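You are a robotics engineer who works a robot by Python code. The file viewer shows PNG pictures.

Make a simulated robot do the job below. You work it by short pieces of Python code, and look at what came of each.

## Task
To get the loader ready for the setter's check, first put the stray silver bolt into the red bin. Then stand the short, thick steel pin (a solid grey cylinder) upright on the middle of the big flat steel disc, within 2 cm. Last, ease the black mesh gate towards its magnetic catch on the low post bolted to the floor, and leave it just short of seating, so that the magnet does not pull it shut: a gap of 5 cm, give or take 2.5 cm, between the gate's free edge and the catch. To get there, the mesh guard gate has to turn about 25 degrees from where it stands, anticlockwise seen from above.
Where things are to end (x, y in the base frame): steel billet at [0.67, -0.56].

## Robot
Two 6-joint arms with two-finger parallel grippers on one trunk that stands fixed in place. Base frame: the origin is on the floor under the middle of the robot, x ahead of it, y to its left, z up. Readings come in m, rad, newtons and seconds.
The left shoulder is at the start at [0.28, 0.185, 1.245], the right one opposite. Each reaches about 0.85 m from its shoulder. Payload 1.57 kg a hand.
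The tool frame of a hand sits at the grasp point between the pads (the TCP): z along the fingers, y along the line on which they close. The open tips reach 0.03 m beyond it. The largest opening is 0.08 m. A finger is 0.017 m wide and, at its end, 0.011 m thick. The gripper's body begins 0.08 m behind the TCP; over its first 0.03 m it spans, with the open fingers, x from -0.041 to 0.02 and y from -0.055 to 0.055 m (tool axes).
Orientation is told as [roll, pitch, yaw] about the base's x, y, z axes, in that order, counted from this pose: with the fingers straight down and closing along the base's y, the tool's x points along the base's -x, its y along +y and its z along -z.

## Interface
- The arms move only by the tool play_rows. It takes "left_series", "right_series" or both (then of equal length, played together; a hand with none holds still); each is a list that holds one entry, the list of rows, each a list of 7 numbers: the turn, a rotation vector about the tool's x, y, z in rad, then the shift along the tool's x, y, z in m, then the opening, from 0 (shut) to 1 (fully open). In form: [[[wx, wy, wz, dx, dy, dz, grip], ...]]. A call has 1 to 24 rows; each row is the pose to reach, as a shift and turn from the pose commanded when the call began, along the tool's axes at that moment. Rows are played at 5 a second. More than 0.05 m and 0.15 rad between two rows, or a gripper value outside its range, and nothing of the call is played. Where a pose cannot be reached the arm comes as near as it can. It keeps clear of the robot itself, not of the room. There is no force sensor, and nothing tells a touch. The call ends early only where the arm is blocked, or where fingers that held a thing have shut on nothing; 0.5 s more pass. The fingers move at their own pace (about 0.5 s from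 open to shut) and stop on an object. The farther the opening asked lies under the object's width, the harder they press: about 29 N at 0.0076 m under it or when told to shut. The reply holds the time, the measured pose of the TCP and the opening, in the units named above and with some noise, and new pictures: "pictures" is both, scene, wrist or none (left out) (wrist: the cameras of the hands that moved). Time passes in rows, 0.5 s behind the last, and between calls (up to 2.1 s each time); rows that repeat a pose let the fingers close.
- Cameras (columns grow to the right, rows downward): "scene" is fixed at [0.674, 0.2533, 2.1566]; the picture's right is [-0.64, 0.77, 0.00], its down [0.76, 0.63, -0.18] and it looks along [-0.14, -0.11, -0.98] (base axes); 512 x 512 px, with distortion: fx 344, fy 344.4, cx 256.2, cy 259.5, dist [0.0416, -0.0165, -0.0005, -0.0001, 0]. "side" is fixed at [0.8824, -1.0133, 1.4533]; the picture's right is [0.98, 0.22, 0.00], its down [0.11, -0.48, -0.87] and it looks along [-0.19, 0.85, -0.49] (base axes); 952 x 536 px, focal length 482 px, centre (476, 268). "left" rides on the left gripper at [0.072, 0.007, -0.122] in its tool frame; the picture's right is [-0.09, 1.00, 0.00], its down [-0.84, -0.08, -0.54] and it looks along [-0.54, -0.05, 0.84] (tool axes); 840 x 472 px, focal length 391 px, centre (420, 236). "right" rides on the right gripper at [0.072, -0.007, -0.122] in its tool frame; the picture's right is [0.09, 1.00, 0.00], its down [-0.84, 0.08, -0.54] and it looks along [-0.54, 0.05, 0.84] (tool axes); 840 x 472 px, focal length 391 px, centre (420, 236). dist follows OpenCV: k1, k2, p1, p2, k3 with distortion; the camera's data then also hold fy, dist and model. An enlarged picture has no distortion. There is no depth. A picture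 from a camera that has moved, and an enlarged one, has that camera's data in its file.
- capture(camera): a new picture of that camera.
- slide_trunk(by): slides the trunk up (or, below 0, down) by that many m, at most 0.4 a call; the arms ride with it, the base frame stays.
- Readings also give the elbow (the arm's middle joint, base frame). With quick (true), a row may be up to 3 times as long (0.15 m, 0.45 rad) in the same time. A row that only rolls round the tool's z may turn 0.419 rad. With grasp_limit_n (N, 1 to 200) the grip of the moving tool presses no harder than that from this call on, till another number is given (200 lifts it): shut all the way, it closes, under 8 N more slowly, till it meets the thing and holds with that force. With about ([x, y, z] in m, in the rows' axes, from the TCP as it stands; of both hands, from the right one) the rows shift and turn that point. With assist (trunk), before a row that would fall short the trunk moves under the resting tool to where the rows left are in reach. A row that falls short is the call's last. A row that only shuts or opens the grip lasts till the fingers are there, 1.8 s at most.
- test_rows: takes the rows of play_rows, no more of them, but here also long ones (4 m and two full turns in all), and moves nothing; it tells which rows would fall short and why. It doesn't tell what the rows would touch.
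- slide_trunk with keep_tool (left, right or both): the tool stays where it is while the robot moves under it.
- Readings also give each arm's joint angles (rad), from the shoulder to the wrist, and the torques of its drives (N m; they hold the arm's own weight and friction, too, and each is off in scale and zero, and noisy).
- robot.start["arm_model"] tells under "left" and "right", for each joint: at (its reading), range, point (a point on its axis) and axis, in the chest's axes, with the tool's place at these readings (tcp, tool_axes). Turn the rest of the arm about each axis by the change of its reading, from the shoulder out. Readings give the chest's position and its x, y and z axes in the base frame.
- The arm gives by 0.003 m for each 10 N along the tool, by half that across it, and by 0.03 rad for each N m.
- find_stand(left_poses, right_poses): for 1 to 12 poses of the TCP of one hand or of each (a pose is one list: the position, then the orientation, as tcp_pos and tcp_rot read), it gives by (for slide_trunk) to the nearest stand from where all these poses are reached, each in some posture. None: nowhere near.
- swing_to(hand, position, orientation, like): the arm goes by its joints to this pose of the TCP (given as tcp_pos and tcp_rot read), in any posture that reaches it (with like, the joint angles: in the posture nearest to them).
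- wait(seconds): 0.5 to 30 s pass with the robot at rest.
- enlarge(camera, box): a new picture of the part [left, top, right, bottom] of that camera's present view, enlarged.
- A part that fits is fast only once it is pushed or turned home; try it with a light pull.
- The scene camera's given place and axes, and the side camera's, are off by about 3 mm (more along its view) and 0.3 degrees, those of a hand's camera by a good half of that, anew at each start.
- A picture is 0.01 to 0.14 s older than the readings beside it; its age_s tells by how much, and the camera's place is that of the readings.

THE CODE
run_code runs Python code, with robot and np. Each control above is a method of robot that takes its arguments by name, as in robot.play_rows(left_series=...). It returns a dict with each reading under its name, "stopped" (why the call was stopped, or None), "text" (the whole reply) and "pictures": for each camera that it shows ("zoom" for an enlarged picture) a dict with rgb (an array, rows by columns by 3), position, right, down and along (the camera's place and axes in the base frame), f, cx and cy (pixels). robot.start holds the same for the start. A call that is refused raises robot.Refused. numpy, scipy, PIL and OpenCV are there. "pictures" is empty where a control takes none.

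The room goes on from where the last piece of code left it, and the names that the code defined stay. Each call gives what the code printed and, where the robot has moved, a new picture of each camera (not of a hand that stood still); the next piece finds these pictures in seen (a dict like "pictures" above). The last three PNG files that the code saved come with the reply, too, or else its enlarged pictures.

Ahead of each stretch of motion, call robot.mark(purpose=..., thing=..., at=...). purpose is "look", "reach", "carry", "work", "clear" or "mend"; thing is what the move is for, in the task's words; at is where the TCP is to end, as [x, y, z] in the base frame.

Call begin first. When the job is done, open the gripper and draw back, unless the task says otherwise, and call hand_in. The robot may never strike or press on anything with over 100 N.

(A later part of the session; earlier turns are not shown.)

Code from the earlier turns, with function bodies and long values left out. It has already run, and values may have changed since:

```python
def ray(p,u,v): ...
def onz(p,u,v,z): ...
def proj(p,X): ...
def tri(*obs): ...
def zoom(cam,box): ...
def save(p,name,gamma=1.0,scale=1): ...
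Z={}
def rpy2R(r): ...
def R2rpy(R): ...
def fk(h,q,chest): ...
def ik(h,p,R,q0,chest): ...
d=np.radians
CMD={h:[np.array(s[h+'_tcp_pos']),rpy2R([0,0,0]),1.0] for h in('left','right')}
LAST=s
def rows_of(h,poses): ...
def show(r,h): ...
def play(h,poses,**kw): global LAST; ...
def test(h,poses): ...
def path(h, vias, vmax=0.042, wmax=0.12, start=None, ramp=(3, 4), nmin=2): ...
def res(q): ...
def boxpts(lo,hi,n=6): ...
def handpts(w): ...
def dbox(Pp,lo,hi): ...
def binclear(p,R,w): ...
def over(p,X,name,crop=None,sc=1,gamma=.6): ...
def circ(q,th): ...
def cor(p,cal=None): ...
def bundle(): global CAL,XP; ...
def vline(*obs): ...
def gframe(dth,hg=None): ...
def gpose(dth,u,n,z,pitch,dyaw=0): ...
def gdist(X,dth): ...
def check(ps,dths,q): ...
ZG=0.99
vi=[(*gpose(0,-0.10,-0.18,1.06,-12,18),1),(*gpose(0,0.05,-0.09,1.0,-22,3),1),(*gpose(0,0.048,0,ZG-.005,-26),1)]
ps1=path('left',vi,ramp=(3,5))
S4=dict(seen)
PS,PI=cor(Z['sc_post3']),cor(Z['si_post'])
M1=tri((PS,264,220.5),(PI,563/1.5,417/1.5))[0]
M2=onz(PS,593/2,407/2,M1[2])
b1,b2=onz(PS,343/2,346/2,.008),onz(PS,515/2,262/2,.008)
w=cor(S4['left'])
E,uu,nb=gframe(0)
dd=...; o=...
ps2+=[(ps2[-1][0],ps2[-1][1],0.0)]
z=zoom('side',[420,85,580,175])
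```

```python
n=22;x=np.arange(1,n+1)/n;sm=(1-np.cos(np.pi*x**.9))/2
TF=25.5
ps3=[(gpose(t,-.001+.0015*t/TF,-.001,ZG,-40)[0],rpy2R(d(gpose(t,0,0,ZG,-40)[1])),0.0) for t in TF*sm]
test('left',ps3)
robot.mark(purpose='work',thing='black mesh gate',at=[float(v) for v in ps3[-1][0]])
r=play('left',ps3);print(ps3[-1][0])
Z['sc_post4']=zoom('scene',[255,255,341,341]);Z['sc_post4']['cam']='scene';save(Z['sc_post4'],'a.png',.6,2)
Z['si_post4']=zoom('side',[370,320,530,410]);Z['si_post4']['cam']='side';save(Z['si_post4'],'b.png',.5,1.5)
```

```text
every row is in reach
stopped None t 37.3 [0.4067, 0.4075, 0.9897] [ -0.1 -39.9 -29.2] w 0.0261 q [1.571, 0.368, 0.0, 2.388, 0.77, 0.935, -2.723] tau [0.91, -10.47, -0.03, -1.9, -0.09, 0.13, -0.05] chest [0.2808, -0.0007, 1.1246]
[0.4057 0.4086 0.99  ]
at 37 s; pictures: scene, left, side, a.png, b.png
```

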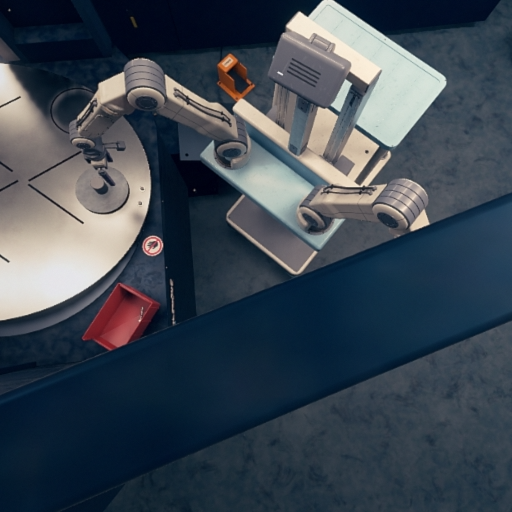

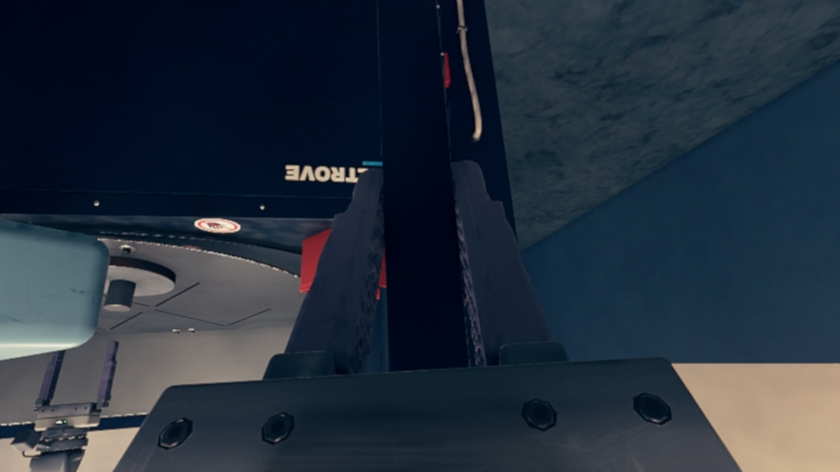

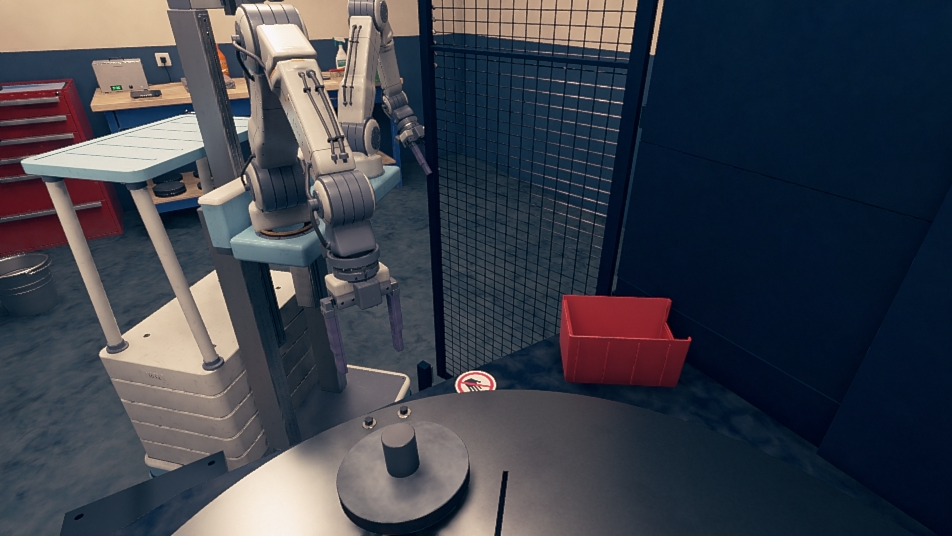

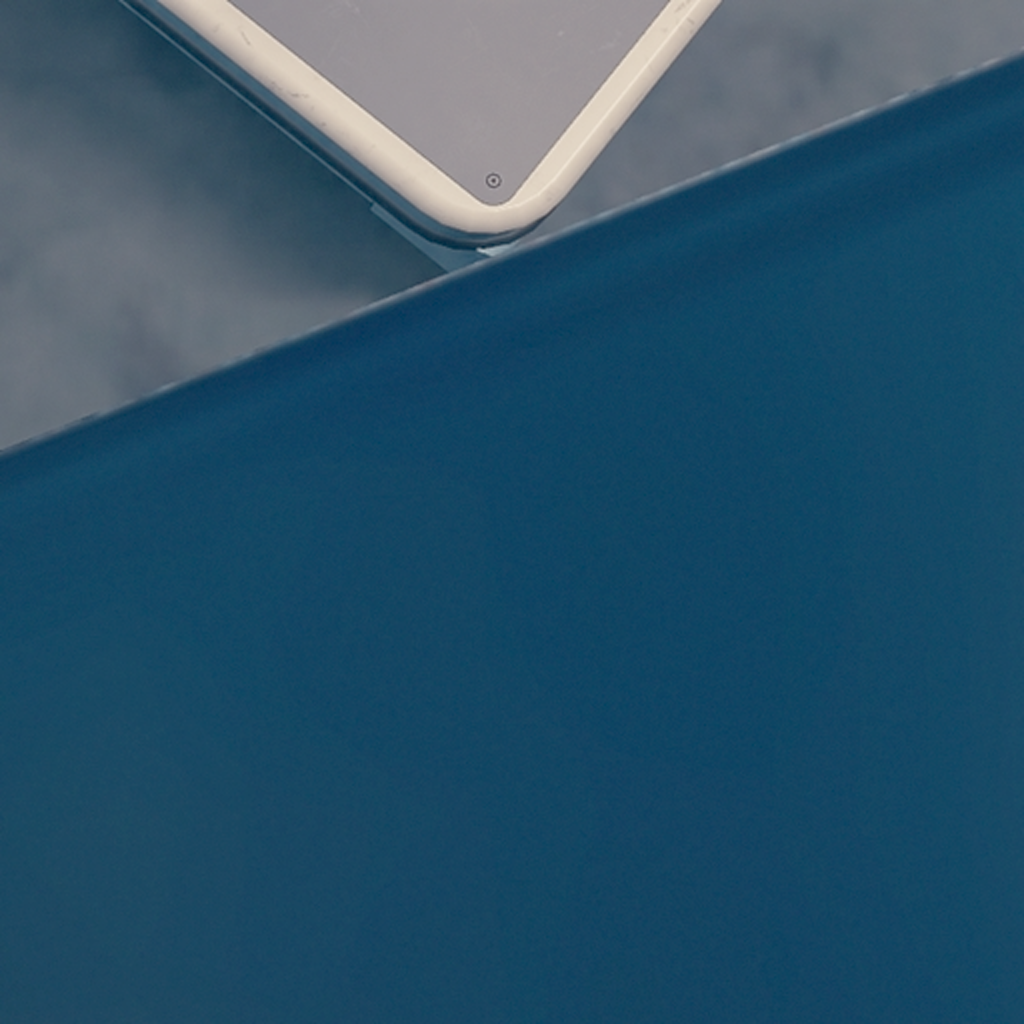

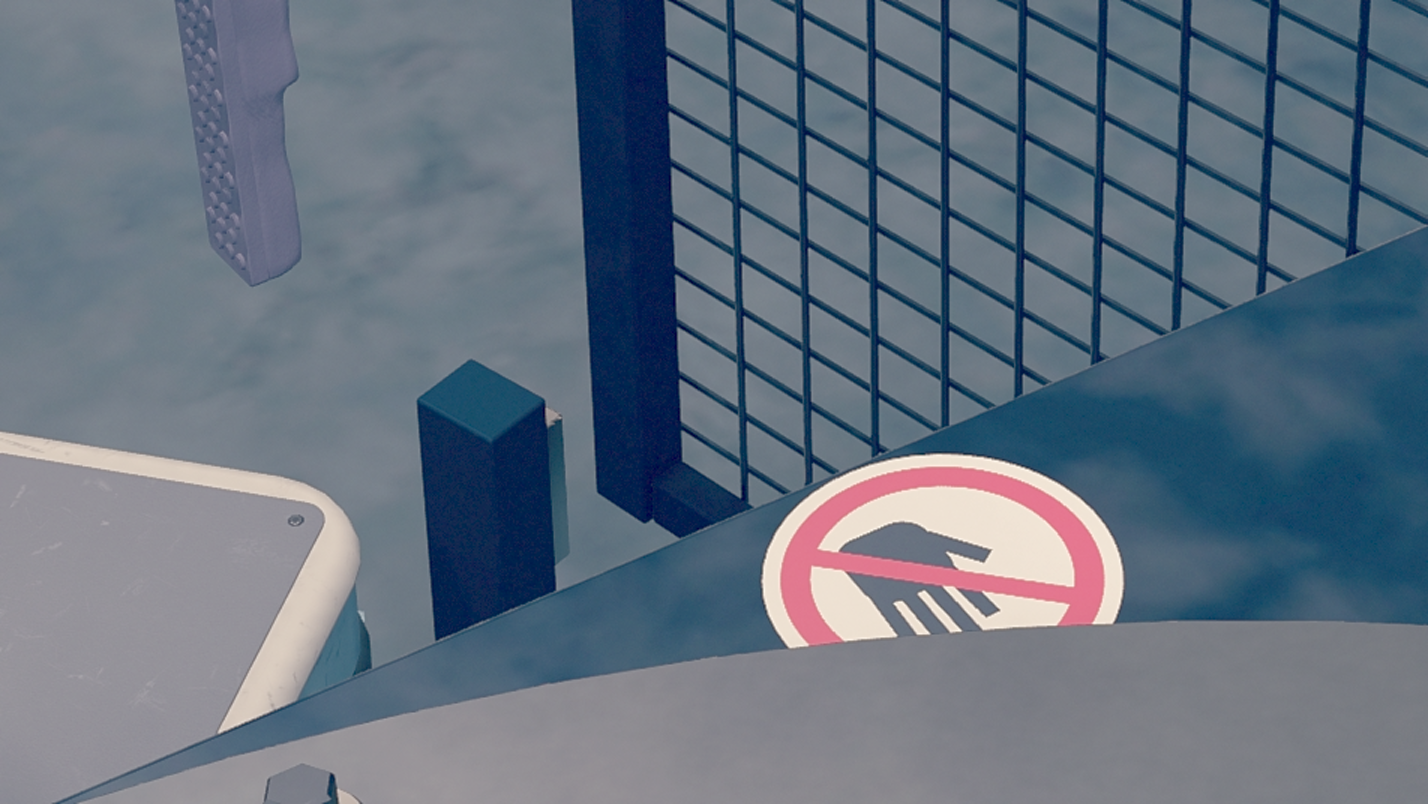

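```python
P4=cor(Z['si_post4']);nc=np.array([np.sin(d(155.4)),-np.cos(d(155.4))]);Mm=(M1+M2)[:2]/2
print('before',onz(PI,1103/1.5,251/1.5,.1225),onz(PI,1129/1.5,289/1.5,.1225))
for u,v in((597,490),(646,522)):
    X=onz(P4,u/1.5,v/1.5,.1225);print(X,'gap',(X[:2]-Mm)@nc)
print('gap by the hand',(np.array(LAST['left_tcp_pos'][:2])-Mm)@nc-.013)
p0,Rr,_=CMD['left']
ps4=[(p0,Rr,1.0)]+path('left',[(*gpose(TF,.05,-.001,ZG+.012,-36),1),(*gpose(TF,.125,.01,ZG+.035,-25),1)],start=(p0,Rr,1.),vmax=.028,ramp=(3,3))
check(ps4,TF,LAST['left_joint angles']);test('left',ps4)
```

```text
before [0.5885 0.6179 0.1225] [0.6063 0.5924 0.1225]
[0.3982 0.399  0.1225] gap 0.052961195730853394
[0.4257 0.3837 0.1225] gap 0.0505908628732798
gap by the hand 0.05127775555371182
[0.4057 0.4086 0.99  ] 1.0 0.0 [ 1.58  0.37  2.39  0.77  0.94 -2.72] {'fing': 0.024, 'body': 0.019, 'flange': 0.047, 'cam': 0.12} arm axis 0.1
[0.4    0.4113 0.9914] 1.0 0.0 [ 1.59  0.36  2.38  0.75  0.95 -2.71] {'fing': 0.024, 'body': 0.025, 'flange': 0.053, 'cam': 0.126} arm axis 0.106
[0.3874 0.4179 0.9946] 1.0 0.0 [ 1.62  0.36  2.35  0.7   0.96 -2.7 ] {'fing': 0.023, 'body': 0.038, 'flange': 0.065, 'cam': 0.139} arm axis 0.118
[0.3684 0.4289 1.0001] 1.0 0.0 [ 1.67  0.34  2.31  0.63  0.99 -2.66] {'fing': 0.03, 'body': 0.057, 'flange': 0.083, 'cam': 0.159} arm axis 0.136
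[0.3488 0.4417 1.0066] 1.0 0.0 [ 1.7   0.33  2.27  0.56  1.01 -2.63] {'fing': 0.049, 'body': 0.076, 'flange': 0.101, 'cam': 0.18} arm axis 0.146
[0.33   0.4555 1.0135] 1.0 0.0 [ 1.73  0.32  2.22  0.5   1.02 -2.59] {'fing': 0.07, 'body': 0.094, 'flange': 0.117, 'cam': 0.2} arm axis 0.15
[0.3146 0.468  1.0197] 1.0 0.0 [ 1.74  0.31  2.18  0.44  1.02 -2.55] {'fing': 0.089, 'body': 0.109, 'flange': 0.13, 'cam': 0.215} arm axis 0.153
[0.3055 0.4758 1.0236] 1.0 0.0 [ 1.75  0.3   2.15  0.4   1.03 -2.53] {'fing': 0.101, 'body': 0.118, 'flange': 0.137, 'cam': 0.224} arm axis 0.154
[0.3022 0.4786 1.025 ] 1.0 0.0 [ 1.75  0.3   2.14  0.39  1.03 -2.52] {'fing': 0.106, 'body': 0.121, 'flange': 0.139, 'cam': 0.228} arm axis 0.155
every row is in reach
at 37 s; pictures: scene, side
```

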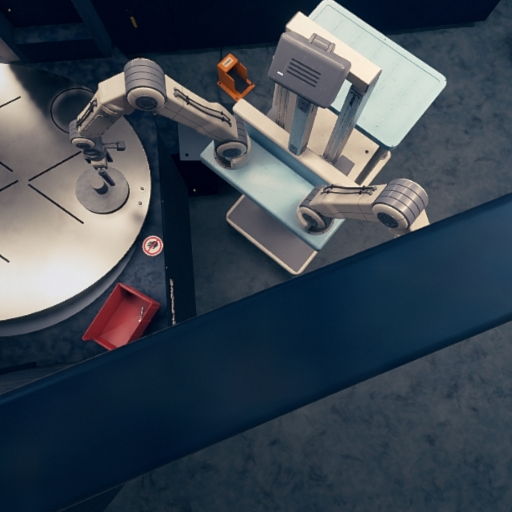

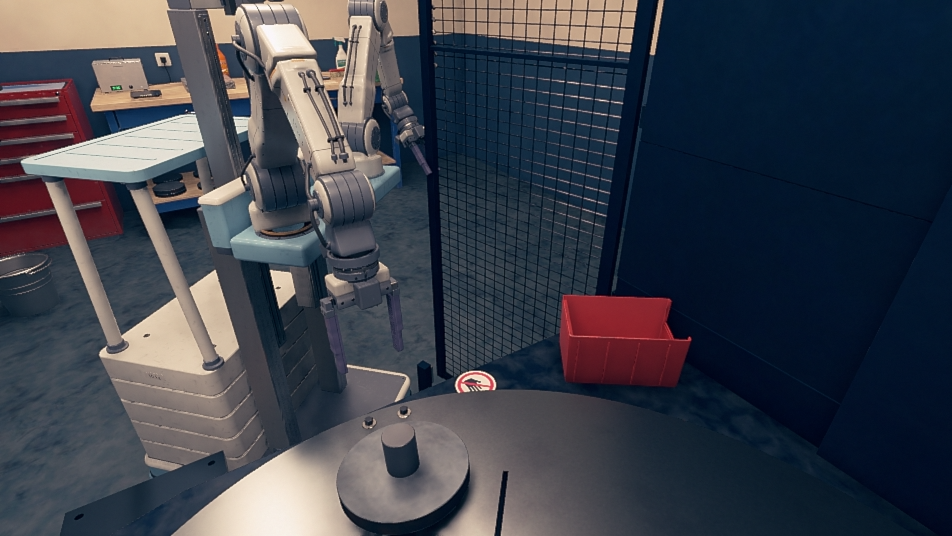

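```python
ps4=[(p0,Rr,1.0)]+path('left',[(*gpose(TF,.05,-.001,ZG+.008,-33),1),(*gpose(TF,.165,0,ZG+.02,-6),1)],start=(p0,Rr,1.),vmax=.03,ramp=(3,3))
check(ps4,TF,LAST['left_joint angles'])
robot.mark(purpose='clear',thing='black mesh gate',at=[float(v) for v in ps4[-1][0]])
r=play('left',ps4)
Z['si_post5']=zoom('side',[370,320,530,410]);Z['si_post5']['cam']='side';save(Z['si_post5'],'a.png',.5,1.5)
Z['l_post5']=zoom('left',[320,0,500,110]);Z['l_post5']['cam']='left';save(Z['l_post5'],'b.png',.5,1.5)
save(zoom('side',[320,410,480,500]),'c.png')
```

```text
[0.4057 0.4086 0.99  ] 1.0 0.0 [ 1.58  0.37  2.39  0.77  0.94 -2.72] {'fing': 0.024, 'body': 0.019, 'flange': 0.047, 'cam': 0.12} arm axis 0.1
[0.3994 0.412  0.9913] 1.0 0.0 [ 1.59  0.36  2.38  0.74  0.94 -2.71] {'fing': 0.024, 'body': 0.025, 'flange': 0.053, 'cam': 0.126} arm axis 0.106
[0.3853 0.4199 0.9941] 1.0 0.0 [ 1.62  0.35  2.35  0.69  0.95 -2.68] {'fing': 0.024, 'body': 0.038, 'flange': 0.064, 'cam': 0.141} arm axis 0.117
[0.3632 0.4322 0.9979] 1.0 0.0 [ 1.65  0.32  2.32  0.6   0.94 -2.63] {'fing': 0.035, 'body': 0.057, 'flange': 0.081, 'cam': 0.162} arm axis 0.134
[0.3395 0.4455 1.0013] 1.0 0.0 [ 1.68  0.3   2.29  0.5   0.92 -2.57] {'fing': 0.06, 'body': 0.077, 'flange': 0.097, 'cam': 0.183} arm axis 0.141
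[0.3159 0.4589 1.0044] 1.0 0.0 [ 1.69  0.27  2.26  0.4   0.88 -2.5 ] {'fing': 0.088, 'body': 0.095, 'flange': 0.112, 'cam': 0.202} arm axis 0.144
[0.2938 0.4714 1.007 ] 1.0 0.0 [ 1.7   0.25  2.25  0.3   0.84 -2.43] {'fing': 0.115, 'body': 0.111, 'flange': 0.123, 'cam': 0.218} arm axis 0.145
[0.2763 0.4814 1.0087] 1.0 0.0 [ 1.7   0.23  2.24  0.21  0.79 -2.36] {'fing': 0.138, 'body': 0.123, 'flange': 0.131, 'cam': 0.229} arm axis 0.144
[0.266  0.4872 1.0097] 1.0 0.0 [ 1.69  0.23  2.24  0.15  0.76 -2.31] {'fing': 0.151, 'body': 0.13, 'flange': 0.136, 'cam': 0.235} arm axis 0.144
[0.2624 0.4893 1.01  ] 1.0 0.0 [ 1.69  0.22  2.24  0.12  0.75 -2.29] {'fing': 0.155, 'body': 0.132, 'flange': 0.138, 'cam': 0.237} arm axis 0.144
stopped None t 40.4 [0.2639, 0.4879, 1.01] [  0.2  -6.  -29.1] w 0.0798 q [1.691, 0.218, 0.0, 2.248, 0.131, 0.742, -2.297] tau [-0.39, -9.1, -0.03, -3.67, -0.03, 0.0, 0.01] chest [0.2807, -0.0005, 1.1246]
at 40 s; pictures: scene, left, side, a.png, b.png, c.png
```

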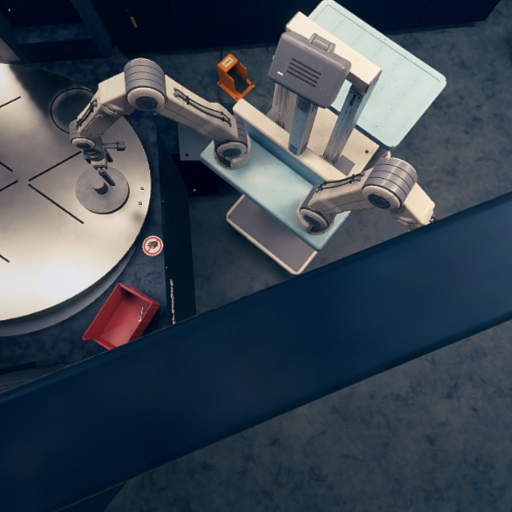

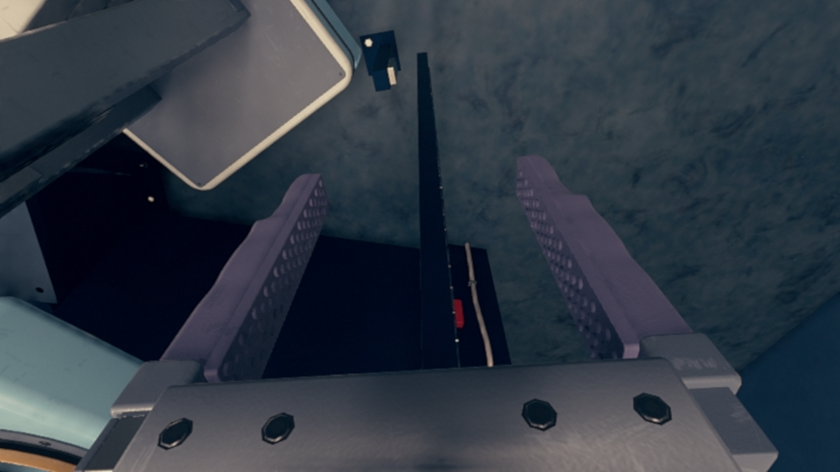

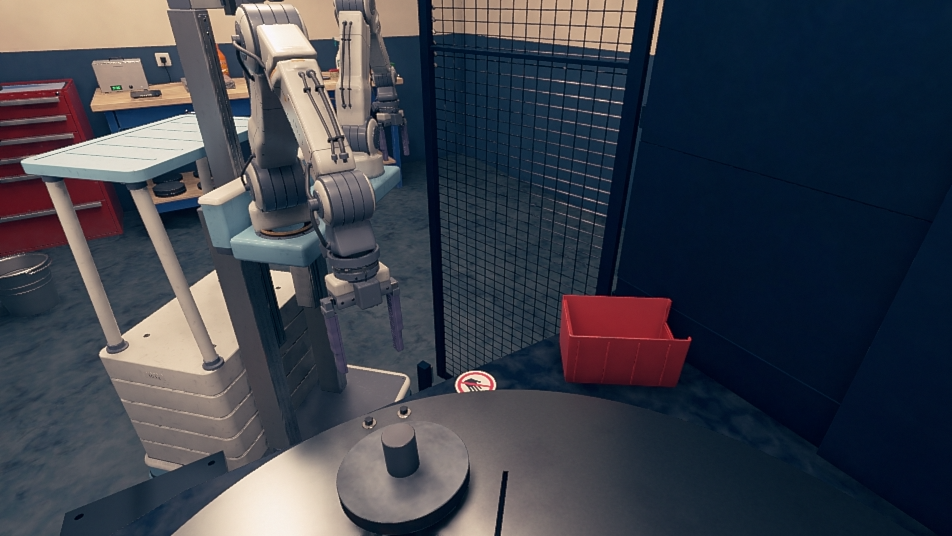

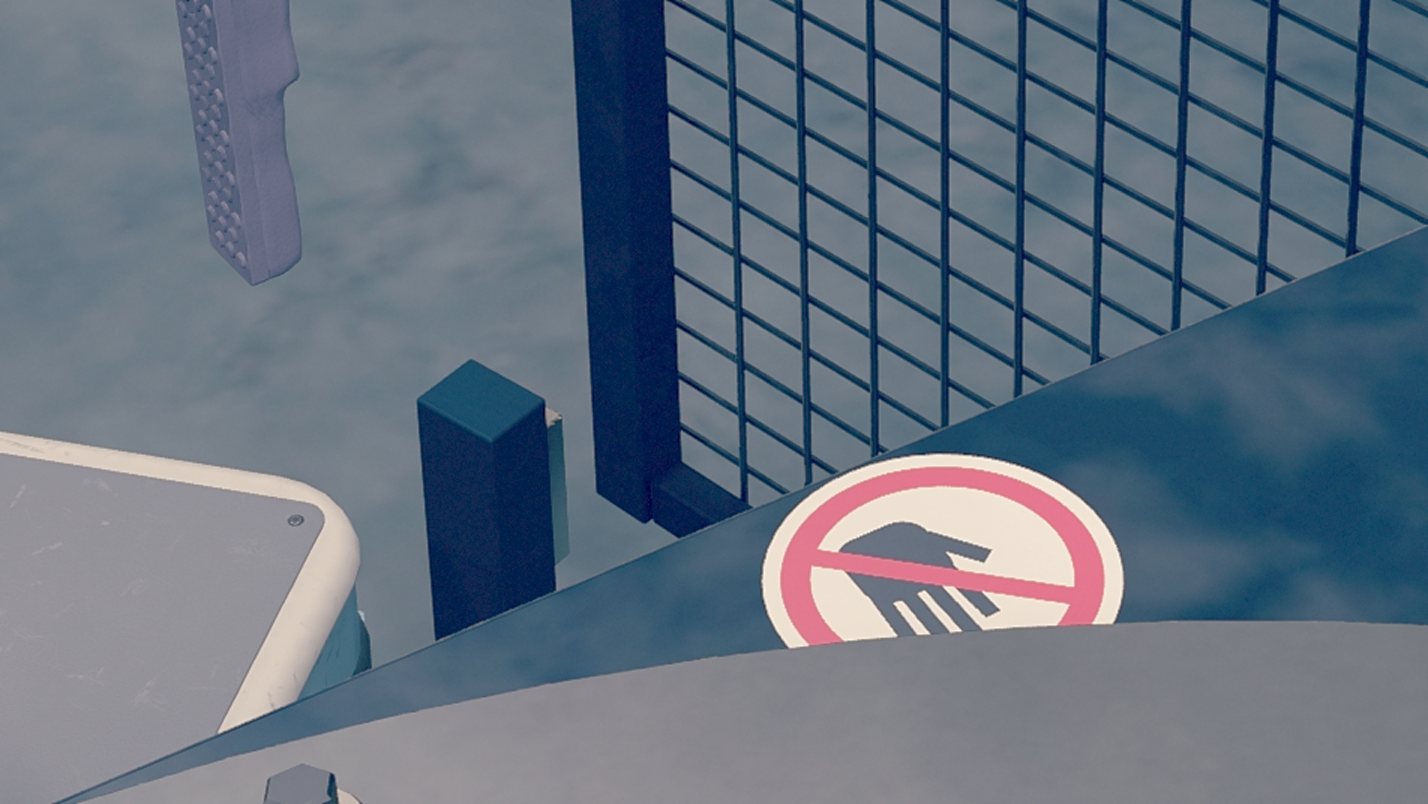

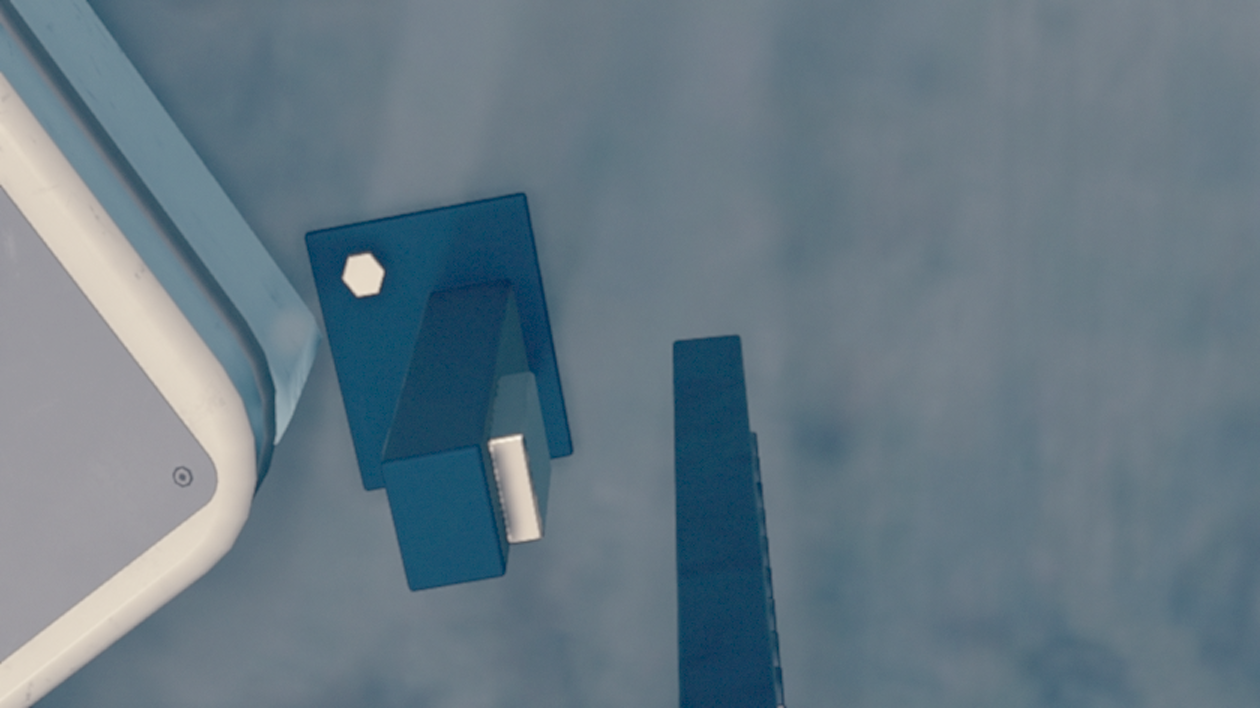

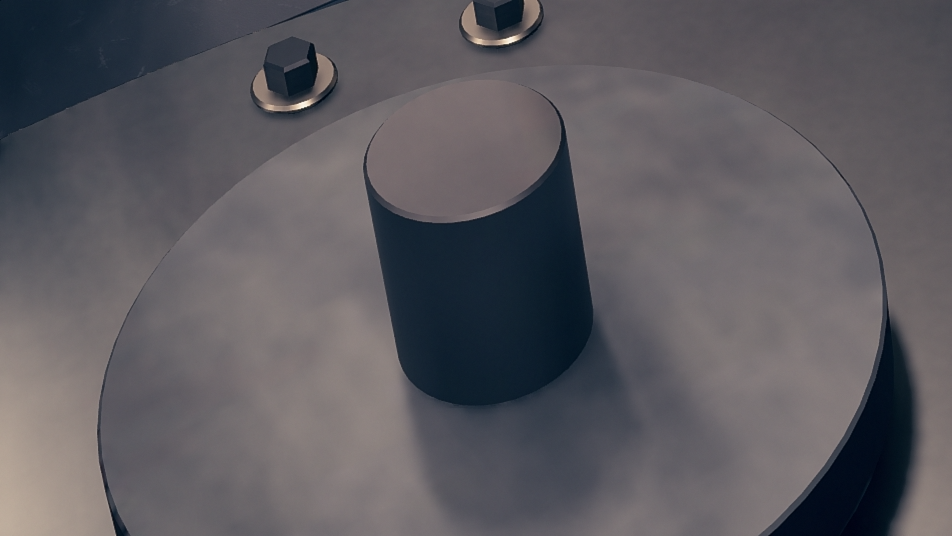

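```python
L5=cor(Z['l_post5'])
g=onz(L5,673/1.5,342/1.5,.1225);m=onz(L5,523/1.5,435/1.5,.218);print(g,m,'gap',(g-m)[:2]@nc)
z=zoom('scene',[75,275,165,365])
```

```text
[0.3982 0.3987 0.1225] [0.3742 0.3524 0.218 ] gap 0.05207662621659934
at 40 s; pictures: 076_zoom.png
```

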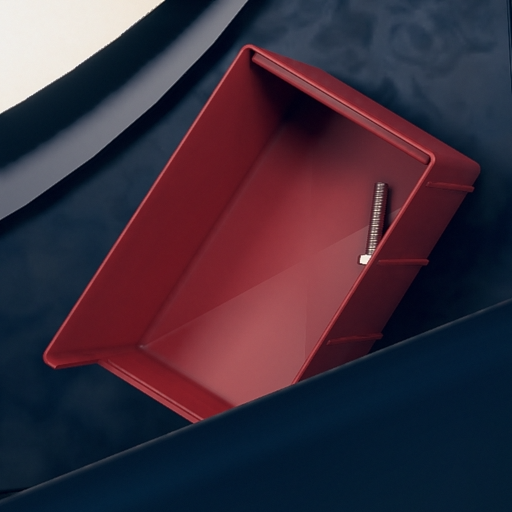

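Request:
hand_in()

```text
Handed in.
```

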